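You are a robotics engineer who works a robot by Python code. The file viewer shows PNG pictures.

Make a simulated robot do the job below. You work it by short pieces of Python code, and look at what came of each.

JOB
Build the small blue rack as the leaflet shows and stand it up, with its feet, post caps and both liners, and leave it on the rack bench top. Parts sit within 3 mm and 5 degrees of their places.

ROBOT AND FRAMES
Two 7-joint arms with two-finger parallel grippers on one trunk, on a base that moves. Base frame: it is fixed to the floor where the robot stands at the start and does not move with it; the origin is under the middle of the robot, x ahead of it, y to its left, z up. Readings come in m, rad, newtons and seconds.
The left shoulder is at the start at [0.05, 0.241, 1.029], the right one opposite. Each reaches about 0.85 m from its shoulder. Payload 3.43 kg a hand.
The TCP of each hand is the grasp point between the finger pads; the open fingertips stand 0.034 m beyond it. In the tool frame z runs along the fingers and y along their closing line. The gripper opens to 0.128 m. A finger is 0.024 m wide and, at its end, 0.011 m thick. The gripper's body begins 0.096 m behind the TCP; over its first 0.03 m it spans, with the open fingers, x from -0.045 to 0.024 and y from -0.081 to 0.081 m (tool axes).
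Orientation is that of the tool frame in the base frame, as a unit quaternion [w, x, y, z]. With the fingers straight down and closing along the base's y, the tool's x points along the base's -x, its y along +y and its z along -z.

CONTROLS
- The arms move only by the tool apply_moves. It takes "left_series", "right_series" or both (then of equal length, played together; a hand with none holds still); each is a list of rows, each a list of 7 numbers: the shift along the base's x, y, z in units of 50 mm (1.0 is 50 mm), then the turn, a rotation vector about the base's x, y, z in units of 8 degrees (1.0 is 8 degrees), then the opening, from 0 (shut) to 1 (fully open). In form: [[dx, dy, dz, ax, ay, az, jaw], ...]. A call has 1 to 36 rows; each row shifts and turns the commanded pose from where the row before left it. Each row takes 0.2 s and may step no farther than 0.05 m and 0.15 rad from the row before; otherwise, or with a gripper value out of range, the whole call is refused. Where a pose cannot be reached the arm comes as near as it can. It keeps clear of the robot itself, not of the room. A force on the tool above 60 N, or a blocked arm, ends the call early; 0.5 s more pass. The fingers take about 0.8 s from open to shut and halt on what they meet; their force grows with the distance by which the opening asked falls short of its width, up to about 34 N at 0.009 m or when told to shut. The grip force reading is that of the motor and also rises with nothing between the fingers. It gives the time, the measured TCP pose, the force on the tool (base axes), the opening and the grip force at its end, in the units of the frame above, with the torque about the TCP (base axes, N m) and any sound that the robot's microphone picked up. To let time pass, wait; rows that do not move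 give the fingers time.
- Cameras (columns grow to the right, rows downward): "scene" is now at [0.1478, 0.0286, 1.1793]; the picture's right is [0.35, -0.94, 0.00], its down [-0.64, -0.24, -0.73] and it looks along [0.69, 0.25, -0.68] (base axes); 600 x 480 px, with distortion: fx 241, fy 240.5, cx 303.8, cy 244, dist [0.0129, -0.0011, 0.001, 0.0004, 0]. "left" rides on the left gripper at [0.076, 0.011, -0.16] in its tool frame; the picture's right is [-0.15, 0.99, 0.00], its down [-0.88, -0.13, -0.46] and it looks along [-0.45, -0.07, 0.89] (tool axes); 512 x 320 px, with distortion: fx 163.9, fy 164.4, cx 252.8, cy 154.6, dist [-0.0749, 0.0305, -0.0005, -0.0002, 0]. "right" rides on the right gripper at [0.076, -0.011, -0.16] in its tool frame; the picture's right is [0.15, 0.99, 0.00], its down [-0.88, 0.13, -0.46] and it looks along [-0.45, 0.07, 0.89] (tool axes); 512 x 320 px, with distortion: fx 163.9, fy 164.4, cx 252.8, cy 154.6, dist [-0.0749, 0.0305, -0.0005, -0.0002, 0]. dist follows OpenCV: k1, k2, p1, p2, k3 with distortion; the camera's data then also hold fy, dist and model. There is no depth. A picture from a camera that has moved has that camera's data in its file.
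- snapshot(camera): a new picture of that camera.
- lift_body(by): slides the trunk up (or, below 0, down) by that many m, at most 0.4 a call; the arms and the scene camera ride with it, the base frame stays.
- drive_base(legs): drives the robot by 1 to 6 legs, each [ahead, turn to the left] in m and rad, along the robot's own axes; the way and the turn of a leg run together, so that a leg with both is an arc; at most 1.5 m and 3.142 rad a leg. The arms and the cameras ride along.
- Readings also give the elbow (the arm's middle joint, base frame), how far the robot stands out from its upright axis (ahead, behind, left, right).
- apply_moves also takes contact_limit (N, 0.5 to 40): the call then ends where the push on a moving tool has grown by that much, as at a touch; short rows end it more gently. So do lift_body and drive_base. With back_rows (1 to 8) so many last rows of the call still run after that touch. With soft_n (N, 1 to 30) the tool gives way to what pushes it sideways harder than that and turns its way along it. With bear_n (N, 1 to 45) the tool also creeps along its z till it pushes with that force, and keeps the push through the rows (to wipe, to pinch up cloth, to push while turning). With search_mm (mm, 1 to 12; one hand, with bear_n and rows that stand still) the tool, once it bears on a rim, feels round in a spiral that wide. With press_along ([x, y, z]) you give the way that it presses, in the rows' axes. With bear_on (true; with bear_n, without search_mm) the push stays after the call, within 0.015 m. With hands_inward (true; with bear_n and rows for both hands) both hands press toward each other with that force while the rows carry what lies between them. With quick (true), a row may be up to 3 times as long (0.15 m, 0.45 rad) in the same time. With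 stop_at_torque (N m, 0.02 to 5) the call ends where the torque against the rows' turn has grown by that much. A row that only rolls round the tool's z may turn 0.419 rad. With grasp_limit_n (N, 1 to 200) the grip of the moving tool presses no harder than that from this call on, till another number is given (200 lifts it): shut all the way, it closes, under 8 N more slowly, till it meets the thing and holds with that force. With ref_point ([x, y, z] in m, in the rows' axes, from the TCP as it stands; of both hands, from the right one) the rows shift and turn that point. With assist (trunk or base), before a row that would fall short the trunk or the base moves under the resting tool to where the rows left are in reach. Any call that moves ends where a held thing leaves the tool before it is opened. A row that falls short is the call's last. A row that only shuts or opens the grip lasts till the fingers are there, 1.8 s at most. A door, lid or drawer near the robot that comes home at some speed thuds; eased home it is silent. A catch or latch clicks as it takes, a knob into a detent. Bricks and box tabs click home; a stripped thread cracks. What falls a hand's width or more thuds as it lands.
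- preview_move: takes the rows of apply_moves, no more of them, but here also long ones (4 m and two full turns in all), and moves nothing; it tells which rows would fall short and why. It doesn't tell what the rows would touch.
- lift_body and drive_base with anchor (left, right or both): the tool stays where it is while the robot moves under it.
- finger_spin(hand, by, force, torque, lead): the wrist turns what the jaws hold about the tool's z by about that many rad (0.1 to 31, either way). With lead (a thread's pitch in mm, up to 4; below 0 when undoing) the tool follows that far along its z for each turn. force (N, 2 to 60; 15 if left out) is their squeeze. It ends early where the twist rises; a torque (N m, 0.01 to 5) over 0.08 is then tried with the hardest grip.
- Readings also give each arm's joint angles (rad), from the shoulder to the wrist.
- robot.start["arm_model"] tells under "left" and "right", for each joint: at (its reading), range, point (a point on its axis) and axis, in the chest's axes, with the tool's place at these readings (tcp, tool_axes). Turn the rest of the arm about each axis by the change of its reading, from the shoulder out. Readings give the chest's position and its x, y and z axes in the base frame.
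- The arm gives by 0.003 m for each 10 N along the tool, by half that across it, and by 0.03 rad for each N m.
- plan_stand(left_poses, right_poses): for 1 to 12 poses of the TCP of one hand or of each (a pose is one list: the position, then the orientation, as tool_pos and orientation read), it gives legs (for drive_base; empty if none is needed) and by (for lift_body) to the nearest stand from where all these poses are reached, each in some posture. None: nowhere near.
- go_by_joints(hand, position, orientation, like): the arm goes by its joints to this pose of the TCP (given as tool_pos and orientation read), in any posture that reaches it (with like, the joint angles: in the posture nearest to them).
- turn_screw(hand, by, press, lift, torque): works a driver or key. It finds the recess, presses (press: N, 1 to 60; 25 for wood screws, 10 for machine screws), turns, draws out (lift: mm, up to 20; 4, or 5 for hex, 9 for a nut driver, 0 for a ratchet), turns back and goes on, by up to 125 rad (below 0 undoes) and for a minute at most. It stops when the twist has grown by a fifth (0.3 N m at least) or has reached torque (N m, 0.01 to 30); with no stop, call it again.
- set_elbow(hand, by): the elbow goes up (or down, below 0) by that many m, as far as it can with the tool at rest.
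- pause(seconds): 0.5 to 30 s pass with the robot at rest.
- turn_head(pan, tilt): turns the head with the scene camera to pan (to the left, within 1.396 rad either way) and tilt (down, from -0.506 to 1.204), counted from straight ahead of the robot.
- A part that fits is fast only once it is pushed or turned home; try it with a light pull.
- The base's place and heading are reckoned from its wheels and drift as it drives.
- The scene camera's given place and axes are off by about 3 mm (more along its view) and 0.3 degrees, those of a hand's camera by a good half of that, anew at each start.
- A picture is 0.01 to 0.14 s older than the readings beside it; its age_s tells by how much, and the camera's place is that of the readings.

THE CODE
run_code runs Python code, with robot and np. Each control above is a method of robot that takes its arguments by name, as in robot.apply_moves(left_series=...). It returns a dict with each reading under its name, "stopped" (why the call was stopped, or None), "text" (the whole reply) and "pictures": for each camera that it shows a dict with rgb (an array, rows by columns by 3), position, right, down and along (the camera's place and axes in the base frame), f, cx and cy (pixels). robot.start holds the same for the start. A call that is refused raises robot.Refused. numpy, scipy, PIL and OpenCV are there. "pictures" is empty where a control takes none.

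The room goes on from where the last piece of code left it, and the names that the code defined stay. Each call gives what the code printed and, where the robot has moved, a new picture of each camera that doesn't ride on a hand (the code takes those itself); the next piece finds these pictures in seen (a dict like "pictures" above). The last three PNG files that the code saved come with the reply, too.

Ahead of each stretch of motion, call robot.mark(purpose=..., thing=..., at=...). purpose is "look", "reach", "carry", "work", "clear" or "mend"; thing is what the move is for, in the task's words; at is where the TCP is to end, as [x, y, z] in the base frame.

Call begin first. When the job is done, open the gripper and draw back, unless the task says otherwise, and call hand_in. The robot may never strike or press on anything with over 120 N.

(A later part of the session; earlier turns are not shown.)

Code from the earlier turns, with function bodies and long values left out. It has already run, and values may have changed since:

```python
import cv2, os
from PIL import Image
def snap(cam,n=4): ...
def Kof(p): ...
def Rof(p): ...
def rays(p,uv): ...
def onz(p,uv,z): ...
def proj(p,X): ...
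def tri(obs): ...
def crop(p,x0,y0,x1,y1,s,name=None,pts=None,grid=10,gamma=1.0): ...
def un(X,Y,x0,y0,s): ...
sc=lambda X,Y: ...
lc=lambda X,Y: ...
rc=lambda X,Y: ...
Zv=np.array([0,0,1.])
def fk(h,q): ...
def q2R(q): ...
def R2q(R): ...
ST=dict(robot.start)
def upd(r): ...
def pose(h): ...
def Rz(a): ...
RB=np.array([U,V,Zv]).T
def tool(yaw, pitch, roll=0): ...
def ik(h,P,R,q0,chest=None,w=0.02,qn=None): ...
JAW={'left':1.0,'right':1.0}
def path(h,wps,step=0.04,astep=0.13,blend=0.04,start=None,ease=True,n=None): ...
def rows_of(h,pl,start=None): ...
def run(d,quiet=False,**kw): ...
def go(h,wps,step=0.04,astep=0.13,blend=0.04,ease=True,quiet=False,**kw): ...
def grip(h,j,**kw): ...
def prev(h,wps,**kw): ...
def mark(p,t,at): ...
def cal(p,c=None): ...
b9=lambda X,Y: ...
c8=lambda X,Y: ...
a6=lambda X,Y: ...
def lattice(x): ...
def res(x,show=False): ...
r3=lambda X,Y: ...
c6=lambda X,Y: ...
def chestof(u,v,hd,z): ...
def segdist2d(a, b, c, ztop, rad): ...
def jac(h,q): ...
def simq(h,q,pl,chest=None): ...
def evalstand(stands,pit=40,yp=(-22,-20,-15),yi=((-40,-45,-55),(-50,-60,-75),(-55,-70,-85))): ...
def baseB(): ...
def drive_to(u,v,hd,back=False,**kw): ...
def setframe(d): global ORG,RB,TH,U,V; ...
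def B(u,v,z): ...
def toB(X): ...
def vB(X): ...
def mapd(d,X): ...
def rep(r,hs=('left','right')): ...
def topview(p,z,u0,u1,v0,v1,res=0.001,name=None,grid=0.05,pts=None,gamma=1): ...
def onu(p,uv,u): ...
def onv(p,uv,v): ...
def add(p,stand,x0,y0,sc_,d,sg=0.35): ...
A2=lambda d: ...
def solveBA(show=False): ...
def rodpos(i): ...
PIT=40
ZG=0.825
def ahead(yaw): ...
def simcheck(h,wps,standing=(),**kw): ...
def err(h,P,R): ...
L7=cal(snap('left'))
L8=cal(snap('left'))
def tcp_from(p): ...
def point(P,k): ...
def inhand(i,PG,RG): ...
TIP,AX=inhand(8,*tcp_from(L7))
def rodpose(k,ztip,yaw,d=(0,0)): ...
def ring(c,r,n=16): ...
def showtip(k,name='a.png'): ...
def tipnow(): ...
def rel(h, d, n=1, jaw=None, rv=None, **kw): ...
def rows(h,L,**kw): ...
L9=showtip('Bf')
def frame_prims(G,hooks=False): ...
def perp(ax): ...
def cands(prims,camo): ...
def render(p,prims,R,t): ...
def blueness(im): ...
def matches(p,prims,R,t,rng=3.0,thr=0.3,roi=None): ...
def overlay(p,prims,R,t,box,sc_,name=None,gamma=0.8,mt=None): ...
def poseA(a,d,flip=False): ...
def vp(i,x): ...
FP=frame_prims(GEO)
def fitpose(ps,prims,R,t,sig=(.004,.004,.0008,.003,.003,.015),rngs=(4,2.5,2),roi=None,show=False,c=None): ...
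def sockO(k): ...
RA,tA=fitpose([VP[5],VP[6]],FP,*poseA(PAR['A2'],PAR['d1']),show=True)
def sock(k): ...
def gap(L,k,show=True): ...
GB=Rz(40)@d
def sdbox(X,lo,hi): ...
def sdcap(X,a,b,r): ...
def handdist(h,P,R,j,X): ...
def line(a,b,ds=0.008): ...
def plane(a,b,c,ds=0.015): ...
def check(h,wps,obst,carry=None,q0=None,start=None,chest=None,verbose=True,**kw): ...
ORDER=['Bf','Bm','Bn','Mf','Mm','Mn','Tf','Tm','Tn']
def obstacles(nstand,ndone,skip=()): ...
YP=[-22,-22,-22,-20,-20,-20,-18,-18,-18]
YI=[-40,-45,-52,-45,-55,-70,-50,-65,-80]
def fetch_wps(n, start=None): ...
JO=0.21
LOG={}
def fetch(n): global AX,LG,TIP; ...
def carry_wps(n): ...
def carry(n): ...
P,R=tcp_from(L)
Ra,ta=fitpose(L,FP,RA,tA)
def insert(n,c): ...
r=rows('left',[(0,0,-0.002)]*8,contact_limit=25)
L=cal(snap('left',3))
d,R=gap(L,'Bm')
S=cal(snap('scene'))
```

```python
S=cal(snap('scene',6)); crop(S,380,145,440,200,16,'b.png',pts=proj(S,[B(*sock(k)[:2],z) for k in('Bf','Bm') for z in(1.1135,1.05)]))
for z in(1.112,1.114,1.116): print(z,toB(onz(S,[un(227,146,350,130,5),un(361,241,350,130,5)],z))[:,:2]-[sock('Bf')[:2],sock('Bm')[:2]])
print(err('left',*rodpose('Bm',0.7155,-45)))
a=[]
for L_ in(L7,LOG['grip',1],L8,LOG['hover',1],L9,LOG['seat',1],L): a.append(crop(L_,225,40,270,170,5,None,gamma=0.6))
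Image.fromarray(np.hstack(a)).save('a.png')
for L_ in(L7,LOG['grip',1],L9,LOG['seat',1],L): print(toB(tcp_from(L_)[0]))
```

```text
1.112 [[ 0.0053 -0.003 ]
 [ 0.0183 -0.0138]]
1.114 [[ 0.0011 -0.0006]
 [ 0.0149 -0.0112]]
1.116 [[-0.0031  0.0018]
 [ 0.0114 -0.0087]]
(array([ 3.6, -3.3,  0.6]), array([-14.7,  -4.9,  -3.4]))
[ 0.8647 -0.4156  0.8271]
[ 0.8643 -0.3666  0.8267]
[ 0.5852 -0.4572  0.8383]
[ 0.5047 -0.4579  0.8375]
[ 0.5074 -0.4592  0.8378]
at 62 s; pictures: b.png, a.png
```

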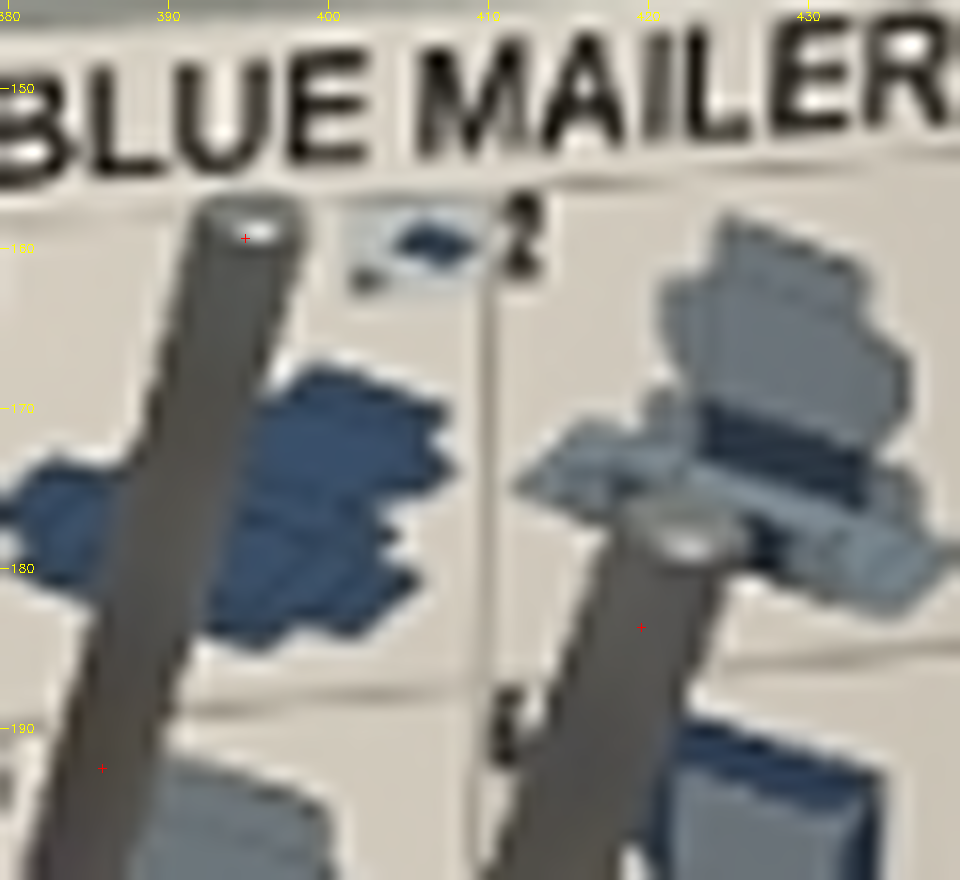

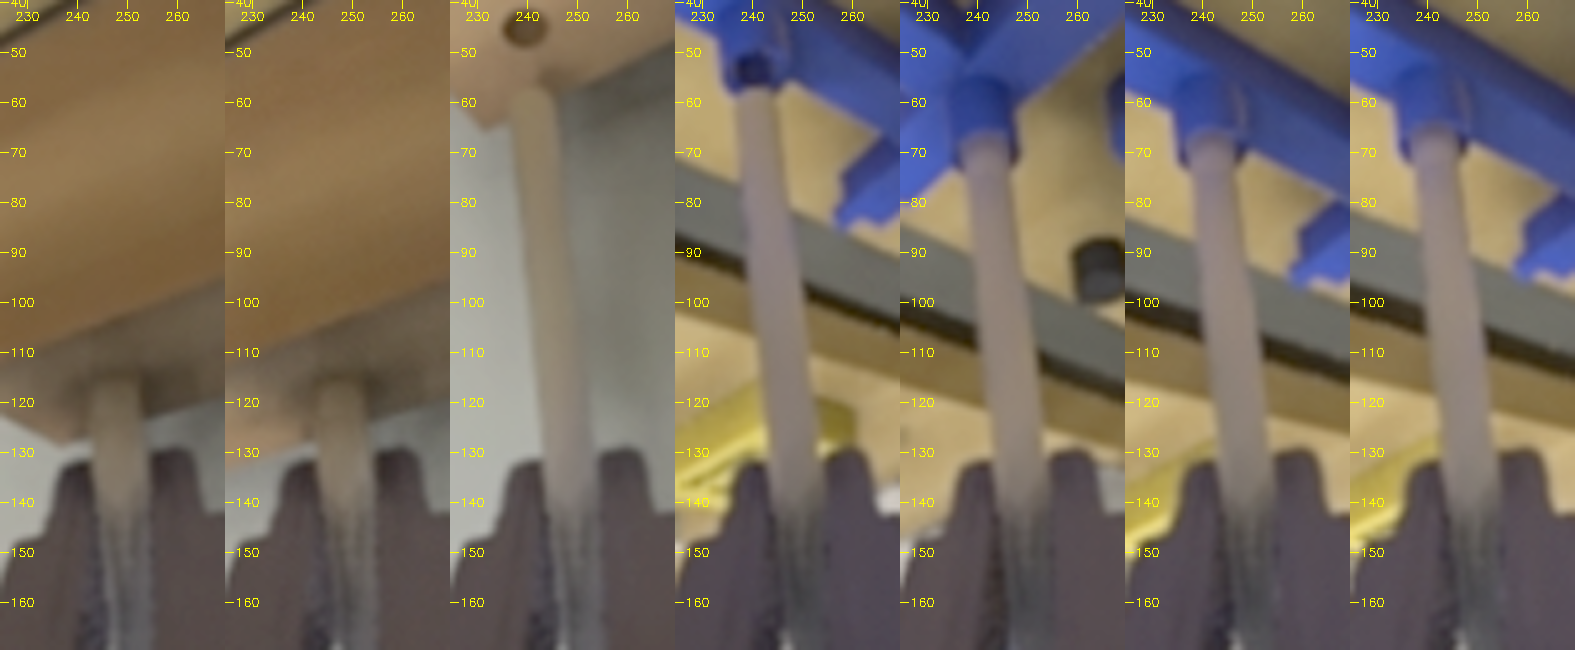

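```python
mark('mend','rod',B(0.504,-0.458,0.837))
rel('left',(-0.0032,0.0026,0.0005),n=2,rv=(0.012,0.004,0))
def rodtop(k,name='b.png'):
    S=cal(snap('scene',4)); c=proj(S,B(*sock(k)[:2],1.1145))[0]; crop(S,c[0]-20,c[1]-15,c[0]+20,c[1]+25,16,name,pts=proj(S,[B(*sock(k)[:2],z) for z in(1.1145,1.08)])); return S
rodtop('Bm','a.png')
r=rows('left',[(0,0,0)]*5,bear_n=15,press_along=[0,0,-1],bear_on=True); print(r['text'][-300:])
print(np.round((tipnow()-sock('Bm'))*1000,1),err('left',*rodpose('Bm',0.7155,-45))); rodtop('Bm');
```

```text
left B [ 0.5047 -0.4587  0.8372] F [ 0.2 -1.2 -0.1] T [-0.07 -0.02  0.  ] w 0.0108 g 34.2 elb [ 0.53 -0.12  1.13] q [ 1.57  0.22 -2.09  1.94  0.41 -1.21  1.91]
t 62.9 chest z 1.14 
left B [ 0.5046 -0.4592  0.8369] F [-1.1  0.9 15.1] T [ 0.15  0.03 -0.02] w 0.0108 g 34.7 elb [ 0.53 -0.12  1.13] q [ 1.57  0.21 -2.09  1.93  0.41 -1.21  1.9 ]
t 64.2 chest z 1.1404 
443]
trunk travel left (down, up): [-0.312, 0.089]
robot x, y, heading: [0.1435, -0.1604, -0.201]
stands out: [0.534, 0.28, 0.353, 0.608]
chest position: [0.1401, -0.163, 1.1404]
chest axes: [[0.9786, -0.2058, 0.0013], [0.2058, 0.9786, -0.0001], [-0.0013, 0.0004, 1.0]]
head pan, tilt: [0.353, 0.752]
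[  1.8  -2.4 -14.9] (array([ 0.9, -1.7,  1. ]), array([-5.7, -7.3, -3.4]))
at 64 s; pictures: scene, a.png, b.png
```

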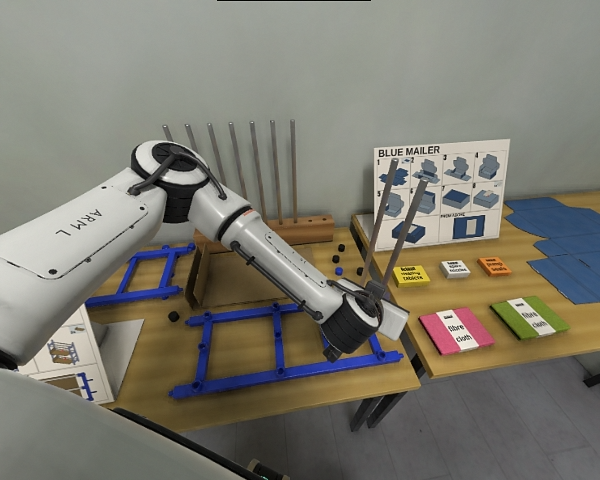

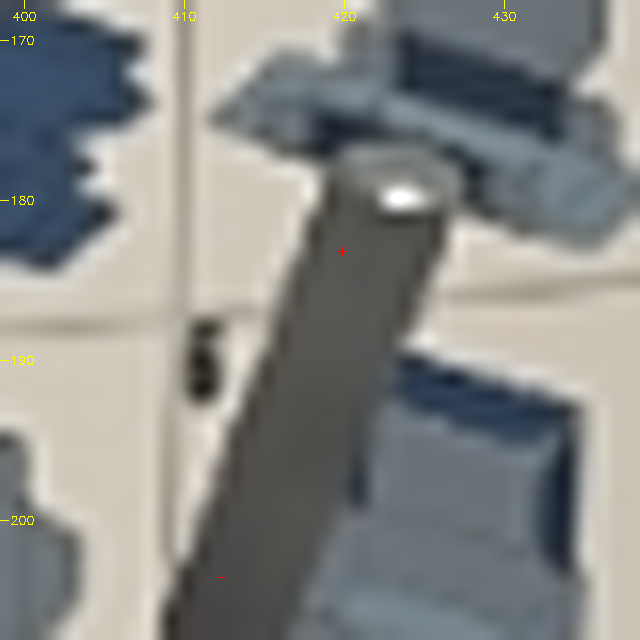

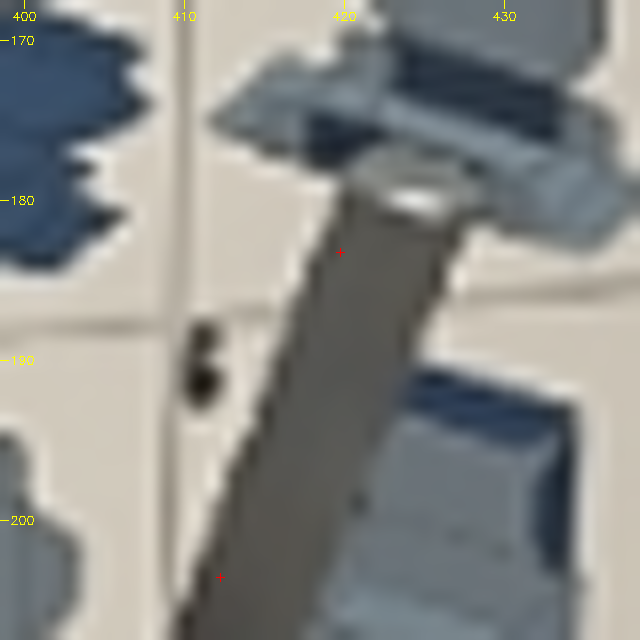

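```python
S=cal(snap('scene',6)); L=cal(snap('left',4))
Rs,ts=fitpose(S,FP,RA,tA,show=True); Rl,tl=fitpose(L,FP,RA,tA,show=True,c=RA@sockO('Bm')+tA)
for k in('Bf','Bm','Tm'): print(k,sock(k),toB(Rs@sockO(k)+ts),toB(Rl@sockO(k)+tl))
crop(S,380,145,440,200,16,'b.png',pts=proj(S,[Rs@(sockO(k)+[0,0,z])+ts for k in('Bf','Bm') for z in(0.383,0.33)]))
overlay(S,FP,Rs,ts,(160,260,420,410),6,'a.png')
print(toB(onz(S,[(424,178.8)],1.1145))[0,:2]-toB(Rs@sockO('Bm')+ts)[:2])
```

```text
fit n [418] rms 0.43 [ 0.4  1.8 -0.5  0.8 -1.  -6.5] sd [0.2 0.1 0.4 2.1 2.2 1. ]
fit n [124] rms 0.32 [-0.   0.5  0.7  1.2 -1.2 -6.4] sd [0.2 0.2 0.3 2.5 2.6 2.5]
Bf [ 0.5862 -0.4576  0.7311] [ 0.5851 -0.4564  0.7305] [ 0.5862 -0.4576  0.7319]
Bm [ 0.504  -0.4579  0.7314] [ 0.5029 -0.4562  0.7307] [ 0.504  -0.4574  0.7321]
Tm [ 0.5026 -0.0518  0.7314] [ 0.5041 -0.0501  0.731 ] [ 0.5052 -0.0513  0.7326]
[ 0.0125 -0.0143]
at 64 s; pictures: b.png, a.png
```

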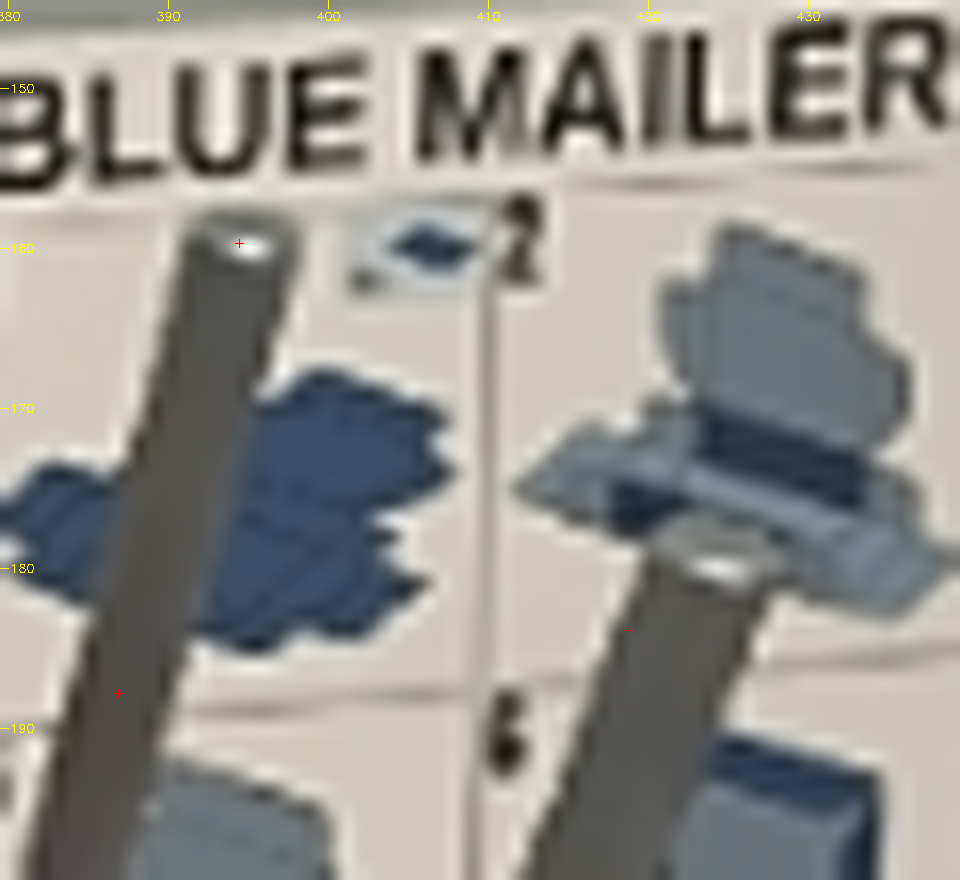

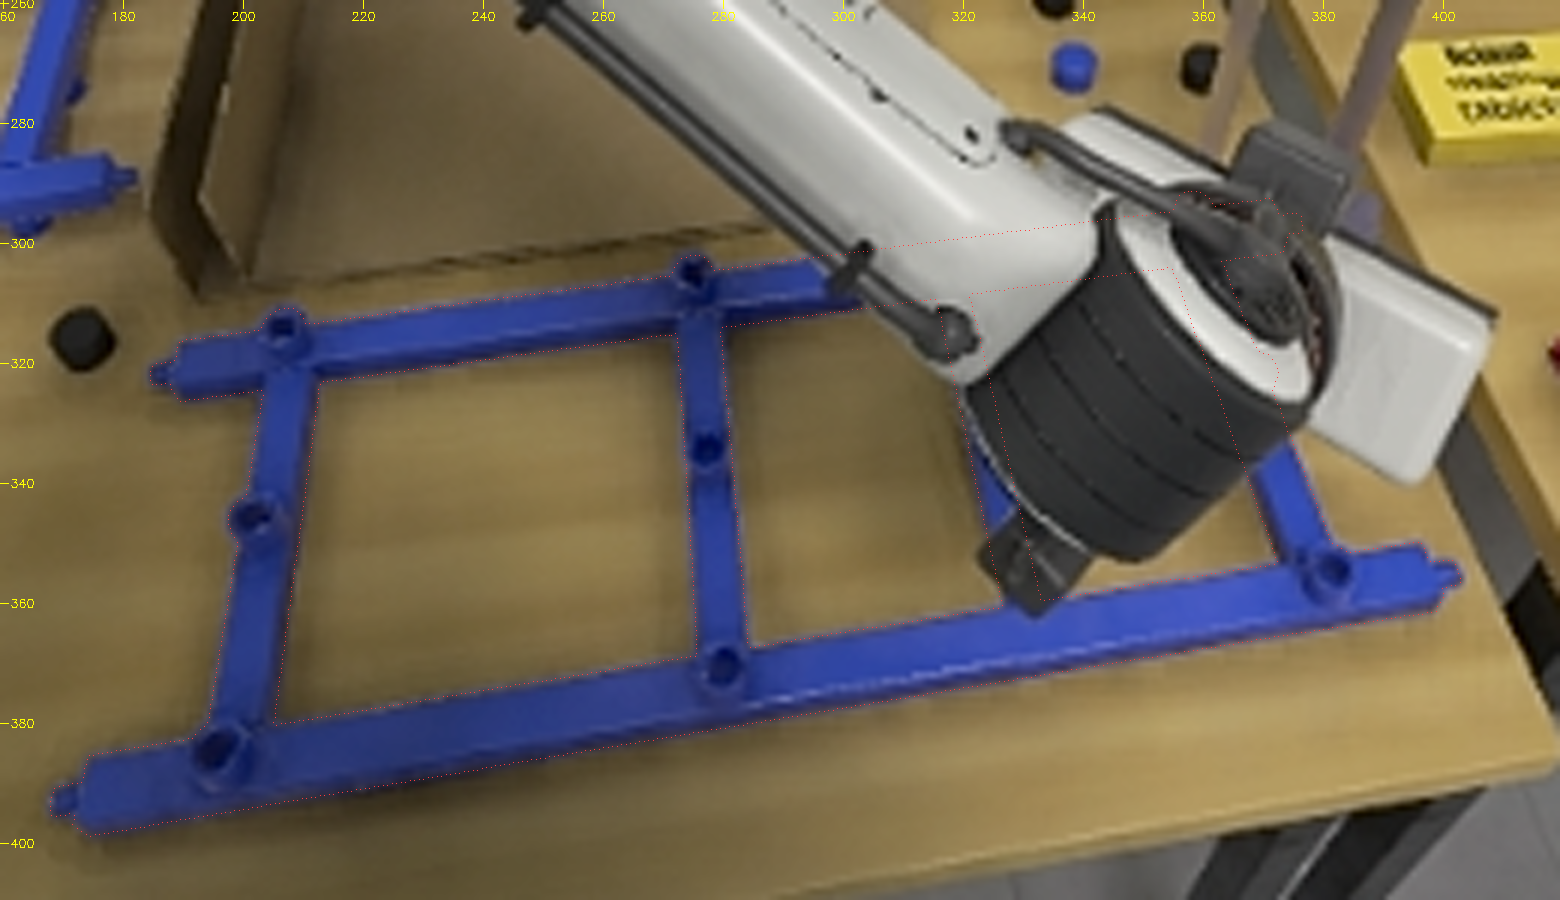

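```python
Rr=cal(snap('right',6))
crop(Rr,200,60,512,220,5,'a.png',pts=proj(Rr,[Rs@(sockO(k)+[0,0,z])+ts for k in('Bf','Bm') for z in np.arange(0,0.39,0.03)]),gamma=0.7);
```

```text
at 64 s; pictures: a.png
```

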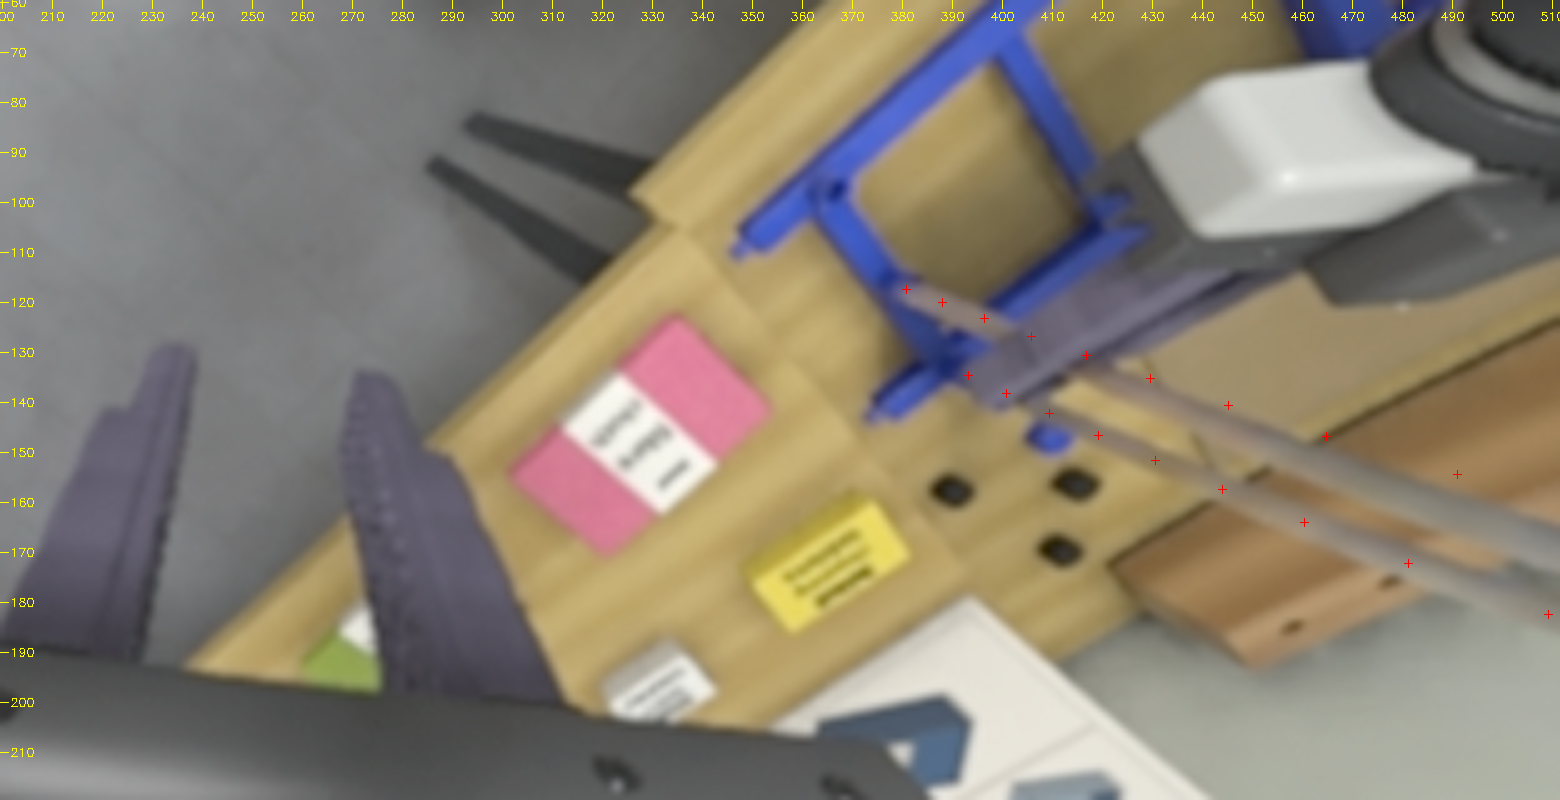

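```python
P,R=pose('left'); tipw=Rs@(sockO('Bm')-[0,0,0.015])+ts
r=rel('left',(0,0,0),n=6,rv=(-0.036,-0.0316,0),bear_n=15,press_along=[0,0,-1],ref_point=[float(x) for x in tipw-P])
S=cal(snap('scene',6)); Rs,ts=fitpose(S,FP,Rs,ts,show=True)
crop(S,380,145,440,200,12,'b.png',pts=proj(S,[Rs@(sockO(k)+[0,0,z])+ts for k in('Bf','Bm') for z in(0.383,0.33)]))
Rr=cal(snap('right',6))
crop(Rr,340,80,512,200,6,'a.png',pts=proj(Rr,[Rs@(sockO(k)+[0,0,z])+ts for k in('Bf','Bm') for z in np.arange(0,0.39,0.03)]),gamma=0.7);
```

```text
left B [ 0.5009 -0.4541  0.8368] F [-0.4 -1.9 14.2] T [0.24 0.02 0.09] w 0.0108 g 33.9 elb [ 0.53 -0.11  1.12] q [ 1.54  0.22 -2.1   1.96  0.33 -1.26  1.95]
t 65.7 chest z 1.1405 ['heard: snap']
fit n [384] rms 0.46 [-0.  -0.5  0.1  1.4 -0.1  0.3] sd [0.2 0.1 0.4 2.3 2.2 1. ]
at 66 s; pictures: scene, b.png, a.png
```

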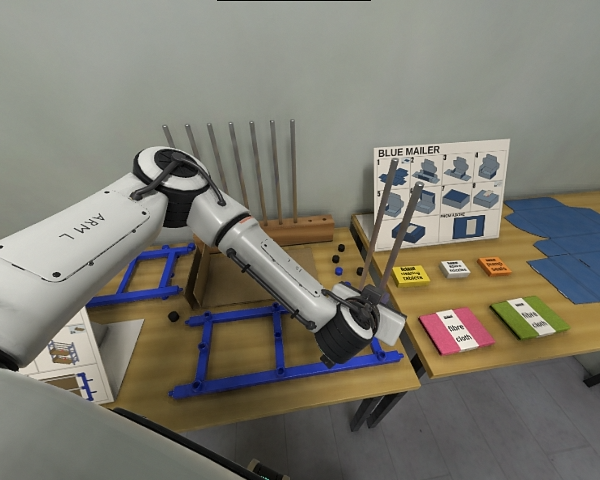

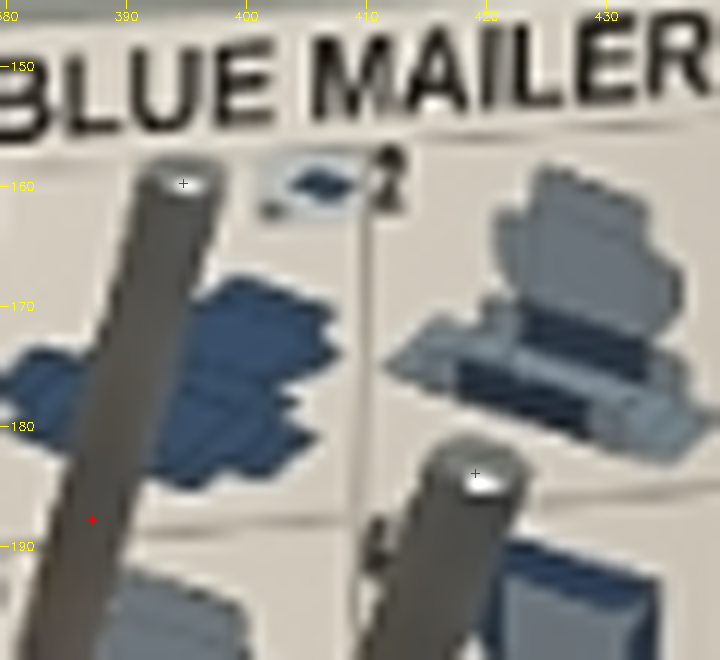

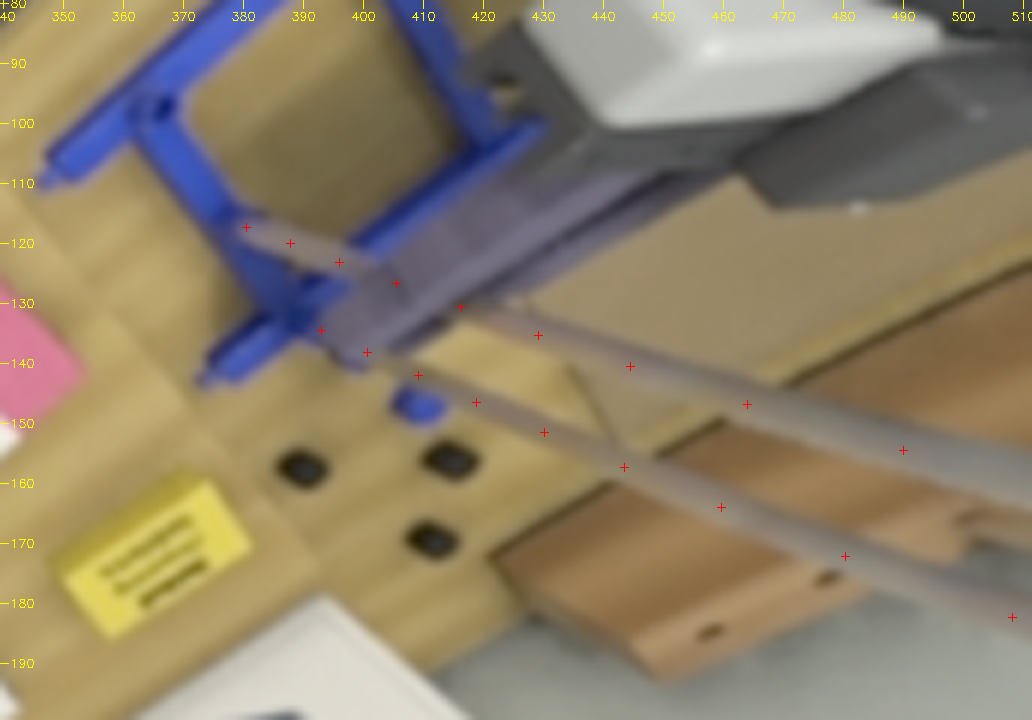

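```python
def level(R,t):
    b=RB.T@R; return RB@Rz(np.degrees(np.arctan2(b[1,0]-b[0,1],b[0,0]+b[1,1]))),np.array([t[0],t[1],0.7003])
RA,tA=level(Rs,ts); GB=np.array([-0.0013,0.0005,0])
def carry_wps(n):
    k=ORDER[n]; P,R=pose('left'); p=toB(P); Ph,Rh=rodpose(k,0.7445,YI[n]); Ph=Ph+RB@Rz(YI[n])@np.array([0.0005,0,0]); ph=toB(Ph)
    w=[(P+[0,0,0.115],R,0),(B(0.80,p[1]+0.005,0.94),None,0)]
    if n%3: w+=[(B(0.66,max(ph[1]+0.085,p[1]),0.92),tool((YP[n]+YI[n])/2,PIT),0),(B(ph[0]+0.02,ph[1]+0.075,0.895),Rh,0)]
    w+=[(Ph+[0,0,0.025],Rh,0),(Ph,Rh,0)]
    return w,Ph,Rh
def showhover(n):
    L=LOG['hover',n]; P,R=tcp_from(L); Ra,ta=fitpose(L,FP,RA,tA,c=RA@sockO(ORDER[n])+tA)
    a=overlay(L,FP+[('c',Ra.T@(P+R@TIP-ta),Ra.T@(P+R@(TIP+0.09*AX)-ta),0.006,3)],Ra,ta,(210,25,274,89),10)
    S=cal(snap('scene',4)); P,R=pose('left'); tip=P+R@TIP; top=tip+0.3985*Zv; c=proj(S,top)[0]
    b=crop(S,c[0]-20,c[1]-15,c[0]+20,c[1]+25,16,None,pts=proj(S,[top,top-0.03*Zv])); LOG['S',n]=(S,top,(int(c[0]-20),int(c[1]-15)))
    Image.fromarray(np.hstack([a,cv2.resize(b,(640,640))])).save('a.png')
    print('top px',c,'px per mm ahead',(proj(S,top+RB@ahead(YI[n])*0.001)[0]-c),'left',(proj(S,top+RB@ahead(YI[n]+90)*0.001)[0]-c),'up',proj(S,top+Zv*0.001)[0]-c)
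fetch(2); d=carry(2); showhover(2)
```

```text
rows 17 err 0.0189 q [ 1.61  0.45 -2.29  1.1   0.79 -0.52  1.58] dq 0.20 {'wall': ('fing', 13, 16), 'stand': ('fing', 9, 16), 'stock': ('fing', 6, 15), 'rods': ('fing', 7, 1)}
Traceback (most recent call last):
  File "code35", line 18, in <module>
    fetch(2); d=carry(2); showhover(2)
    ~~~~~^^^
  File "code27", line 7, in fetch
    assert c>=2 and e<0.002,(c,e)
           ^^^^^^^^^^^^^^^^
AssertionError: (6, np.float64(0.01893392640871682))
at 66 s; pictures: none, as the robot has not moved
```

```python
for x in check.o: print(np.round(x[0],2),round(x[1],4))
JAW['left']=JO; w,g,Rp=fetch_wps(2); prev('left',w,blend=0.025); JAW['left']=0
```

```text
[ 1.54  0.23 -2.11  2.02  0.31 -1.31  1.97] 0.0
[ 1.54  0.24 -2.12  2.13  0.3  -1.4   2.  ] 0.0
[ 1.55  0.29 -2.13  2.25  0.29 -1.49  2.04] 0.0
[ 1.56  0.37 -2.15  2.35  0.29 -1.55  2.07] 0.0
[ 1.58  0.46 -2.18  2.45  0.28 -1.6   2.1 ] 0.0
[ 1.6   0.5  -2.21  2.45  0.31 -1.6   2.12] 0.0189
[ 1.67  0.64 -2.25  2.48  0.28 -1.5   2.08] 0.0
[ 1.72  0.71 -2.26  2.39  0.3  -1.37  2.02] 0.0
[ 1.75  0.76 -2.27  2.3   0.33 -1.25  1.97] 0.0
[ 1.77  0.78 -2.27  2.19  0.37 -1.15  1.93] 0.0
[ 1.78  0.79 -2.27  2.07  0.41 -1.05  1.88] 0.0
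[ 1.77  0.77 -2.27  1.93  0.45 -0.96  1.84] 0.0
[ 1.74  0.72 -2.26  1.77  0.49 -0.87  1.81] 0.0
[ 1.7   0.65 -2.26  1.6   0.53 -0.77  1.78] 0.0
[ 1.66  0.58 -2.26  1.4   0.61 -0.67  1.72] 0.0001
[ 1.63  0.5  -2.28  1.22  0.71 -0.58  1.64] 0.0001
[ 1.61  0.45 -2.29  1.1   0.79 -0.52  1.58] 0.0001
17 every row is in reach
at 66 s; pictures: scene
```

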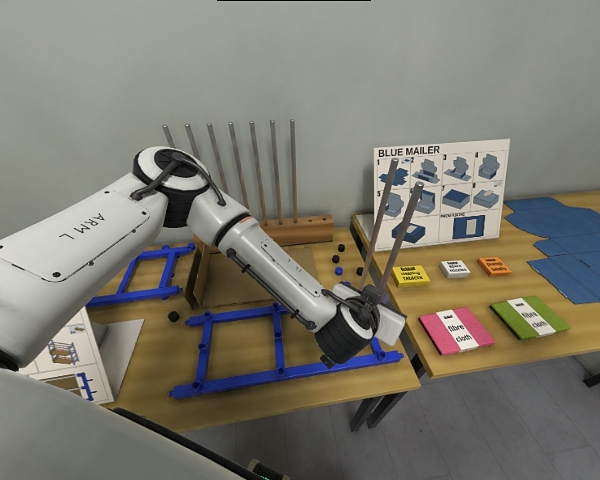

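```python
def fetch_wps(n,start=None):
    P,R=start or pose('left'); p=toB(P); yi=YI[n-1]; g=np.r_[rodpos(8-n),ZG]; Rp=tool(YP[n],PIT); tv=p[1]
    w1=p-0.058*ahead(yi)+[0,0,0.004]; pre=g-0.07*ahead(YP[n])+[0,0,0.012]
    side=max(tv+0.09,min(pre[1]+0.02,tv+0.2))
    w=[(B(*w1),R,JO),(B(w1[0]+0.045,max(tv+0.09,w1[1]+0.03),0.85),tool(yi+3,PIT),JO)]
    if w1[0]<0.45: w+=[(B(0.56,side,0.855),tool((2*yi+YP[n])/3,PIT),JO)]
    return w+[(B(0.70,max(side,pre[1]+0.02),0.855),tool(YP[n]-4,PIT),JO),(B(*pre),Rp,JO),(B(*g),Rp,JO)],g,Rp
fetch(2); d=carry(2); showhover(2)
```

```text
rows 15 err 0.0001 q [ 1.6   0.46 -2.26  1.1   0.78 -0.53  1.56] dq 0.19 {'wall': ('fing', 13, 14), 'stand': ('fing', 9, 14), 'stock': ('fing', 6, 13), 'rods': ('fing', 6, 1)}
at rod (array([-2.1,  1.9, -8.2]), array([ 1. ,  7.2, -3.8])) [-0.6  1.5 -8.9]
left B [ 0.8629 -0.3157  0.8168] F [-0.5 -0.4  1.2] T [-0.04  0.02  0.03] w 0.0108 g 34.5 elb [ 0.55 -0.03  1.12] q [ 1.53  0.5  -2.14  1.1   0.74 -0.56  1.49]
t 71.8 chest z 1.1398 
TIP [0.0856 0.     0.0744] [-0.7635  0.     -0.6458]
rows 19 err 0.0001 q [ 1.58  0.13 -2.04  2.11  0.43 -1.35  1.92] dq 0.18 {'wall': ('fing', 14, 0), 'stand': ('held', 8, 0), 'stock': ('body', 8, 1), 'rods': ('fing', 41, 16)}
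fit n [153] rms 0.50 [ 1.7 -0.8  0.3  5.9  0.3  2.9] sd [0.2 0.5 0.4 3.8 2.  3.1]
gap mm [-0.5  0.9 13.1] pose err (array([ 0.2, -0.4,  0.7]), array([ 0.8, -1.2,  0.7]))
top px [469.131  191.4533] px per mm ahead [ 0.3039 -0.3576] left [-1.0058 -0.3329] up [ 0.4443 -0.8198]
at 77 s; pictures: scene, a.png
```

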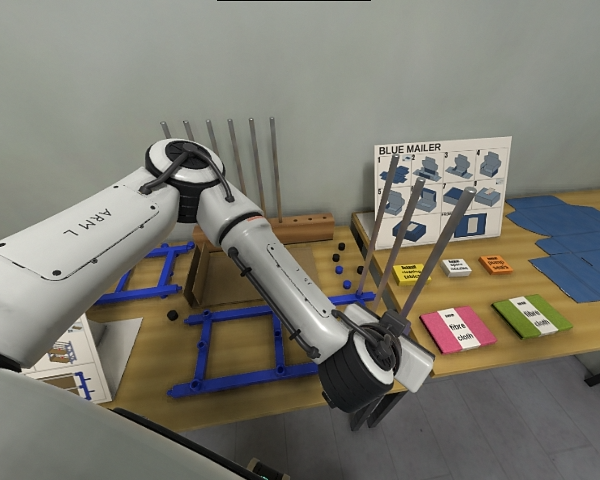

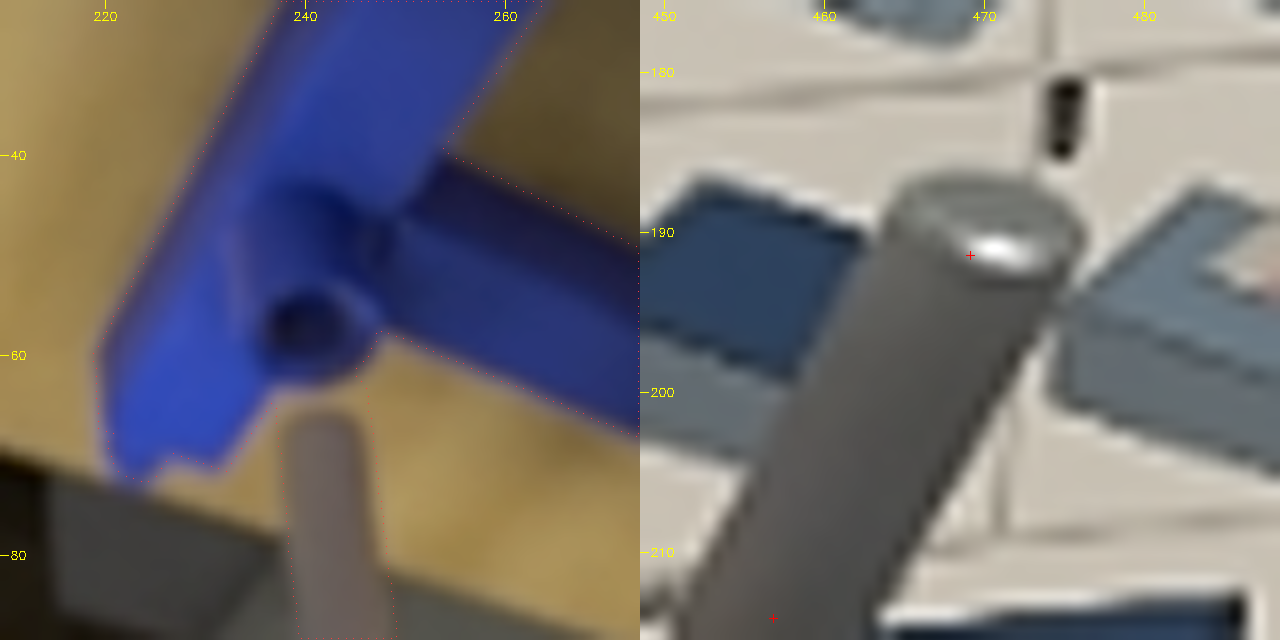

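```python
TIP=TIP+0.0023*AX
d,R=gap(LOG['hover',2],'Bn'); d=d-Rz(YI[2])@GB; print(d*1000)
def insert(n,c,h=0.013):
    k=ORDER[n]; P,R=pose('left'); mark('work','rod',P-[0,0,h+0.015])
    r=rows('left',[(c[0],c[1],-0.005)]+[(0,0,-(h+0.005)/4)]*4+[(0,0,-0.0028)]*6,contact_limit=6)
    ok='snap' in r['text']
    L=cal(snap('left',3)); LOG['seat',n]=L; d,R=gap(L,k); print('after: reading',np.round((tipnow()-sock(k))*1000,1),'picture',np.round(d*1000,1),'hand axes',np.round(Rz(-YI[n])@d*1000,1),'SNAP' if ok else 'no snap')
    return ok,d
def showtops(n):
    global RA,tA
    S=cal(snap('scene',4)); RA,tA=level(*fitpose([S,cal(snap('left',2))],FP,RA,tA,show=True)); top=RA@(sockO(ORDER[n])+[0,0,0.383])+tA; c=proj(S,top)[0]
    crop(S,c[0]-20,c[1]-15,c[0]+20,c[1]+25,16,'b.png',pts=proj(S,[top,top-0.03*Zv])); LOG['S',n]=(S,top,(int(c[0]-20),int(c[1]-15)))
ok,d=insert(2,-0.8*d[:2],d[2]); showtops(2)
```

```text
fit n [153] rms 0.50 [ 1.7 -0.8  0.3  5.9  0.3  2.9] sd [0.2 0.5 0.4 3.8 2.  3.1]
[-0.5234  0.8665 15.3937]
STOPPED stopped in row 5 (left hand): the force on the tool changed by as much as was asked; the commanded pose now lies on the row's line, as far along as th
left B [ 0.4197 -0.4574  0.8444] F [-0.2  0.4  0.1] T [-0.04 -0.02 -0.04] w 0.0108 g 34.1 elb [ 0.52 -0.14  1.11] q [ 1.54  0.13 -2.04  2.09  0.4  -1.36  1.9 ]
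t 78.2 chest z 1.1332 
fit n [158] rms 0.57 [ 1.6 -0.2  1.   6.2 -1.1  2.4] sd [0.2 0.5 0.4 3.7 2.1 3.2]
after: reading [ 0.  -1.8  1.8] picture [-1.1 -0.4  1.4] hand axes [-0.4 -1.1  1.4] no snap
fit n [350, 158] rms 0.55 [ 0.6  0.   1.1 -0.4 -0.4  3.8] sd [0.2 0.1 0.3 1.4 1.6 0.8]
at 78 s; pictures: scene, b.png
```

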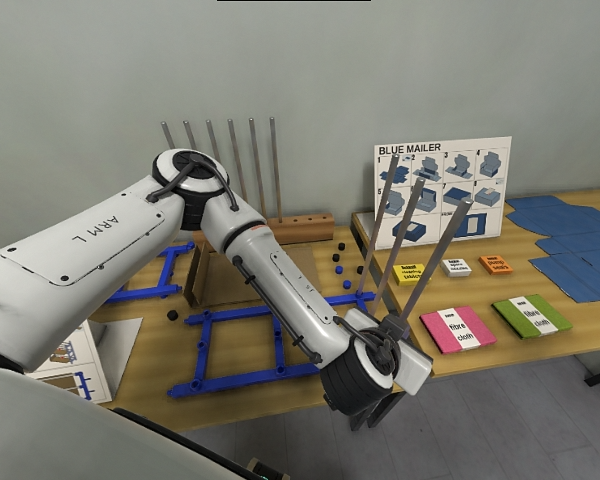

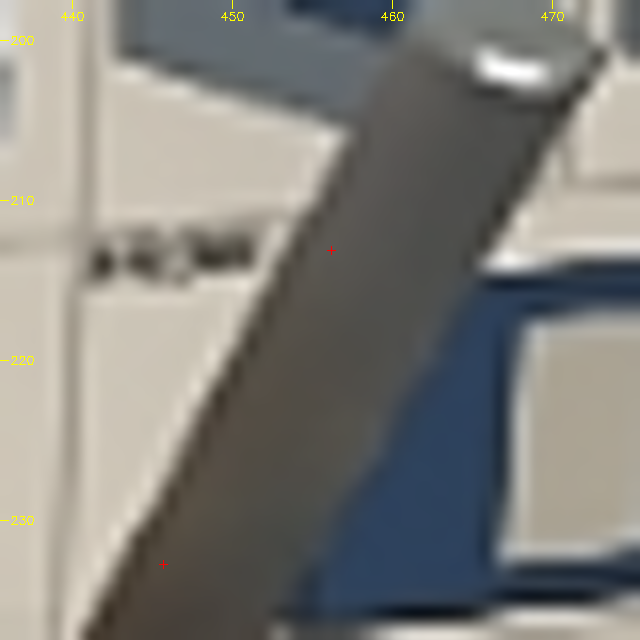

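```python
c=-(d-Rz(YI[2])@GB); print(c*1000)
a=crop(LOG['seat',2],220,45,265,90,14,None,gamma=0.7)
r=rows('left',[(c[0],c[1],0.0005),(0,0,0)])
L=cal(snap('left',3)); d,R=gap(L,'Bn'); print('hand axes',np.round((Rz(-YI[2])@d-GB)*1000,1))
Image.fromarray(np.hstack([a,crop(L,220,45,265,90,14,None,gamma=0.7)])).save('a.png')
```

```text
[ 0.6794  1.711  -1.4298]
left B [ 0.4213 -0.4554  0.8455] F [-0.1 -0.5 -0.5] T [-0.01 -0.03  0.  ] w 0.0108 g 33.9 elb [ 0.53 -0.14  1.12] q [ 1.54  0.14 -2.04  2.1   0.4  -1.36  1.9 ]
t 78.9 chest z 1.1332 
fit n [158] rms 0.54 [ 0.7 -2.7  1.1  4.7 -0.5 -3. ] sd [0.2 0.4 0.4 3.4 2.  3. ]
hand axes [-0.7 -0.   2.2]
at 79 s; pictures: scene, a.png
```

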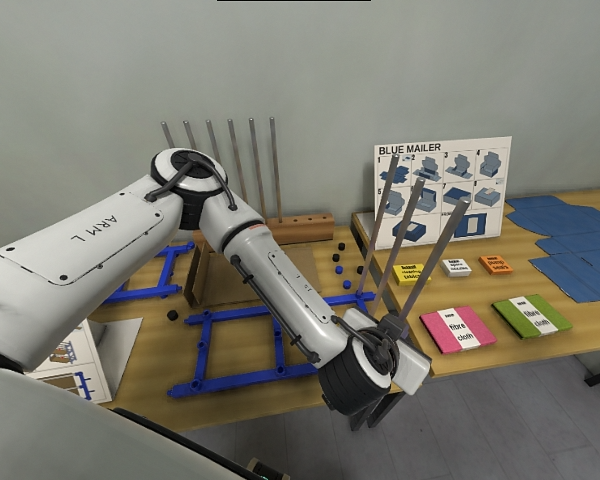

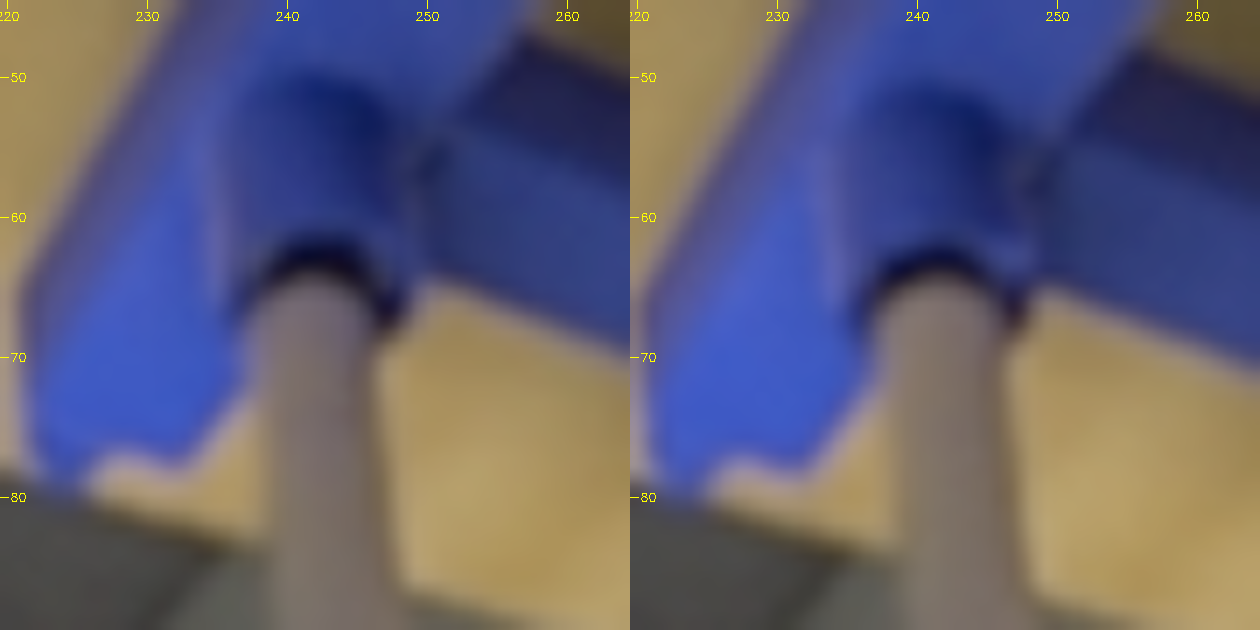

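```python
def insert(n,c,h=0.013):
    k=ORDER[n]; P,R=pose('left'); mark('work','rod',P-[0,0,h+0.015]); m=int(np.ceil((h+0.010)/0.004))
    r=rows('left',[(c[0],c[1],-(h+0.010)/m*0.5)]+[(0,0,-(h+0.010)/m)]*m+[(0,0,-0.0028)]*5,contact_limit=6)
    ok='snap' in r['text']
    L=cal(snap('left',3)); LOG['seat',n]=L; d,R=gap(L,k); print('after: reading',np.round((tipnow()-sock(k))*1000,1),'picture',np.round(d*1000,1),'hand axes',np.round(Rz(-YI[n])@d*1000,1),'SNAP' if ok else 'no snap')
    return ok,d
ok,d=insert(2,(0.0002,-0.0003),0.002); showtops(2)
```

```text
STOPPED stopped in row 7 (left hand): the force on the tool changed by as much as was asked; the commanded pose now lies on the row's line, as far along as th
left B [ 0.421  -0.4563  0.8283] F [-0.1  0.9 -0.3] T [-0.04 -0.05  0.07] w 0.0108 g 33.6 elb [ 0.52 -0.14  1.1 ] q [ 1.5   0.13 -2.06  2.07  0.35 -1.36  1.91]
t 80.8 chest z 1.1332 ['heard: snap']
fit n [167] rms 0.58 [ 1.8 -4.2  0.6  5.3  0.2  5.9] sd [0.2 0.4 0.4 3.  1.8 2.6]
after: reading [ -0.   -1.1 -14.3] picture [ -1.8   3.5 -14.7] hand axes [ -3.9   0.7 -14.7] SNAP
fit n [331, 169] rms 0.61 [-0.8 -2.8  2.3  3.1  5.3  7.5] sd [0.2 0.1 0.3 1.3 1.6 0.8]
at 81 s; pictures: scene, b.png
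```

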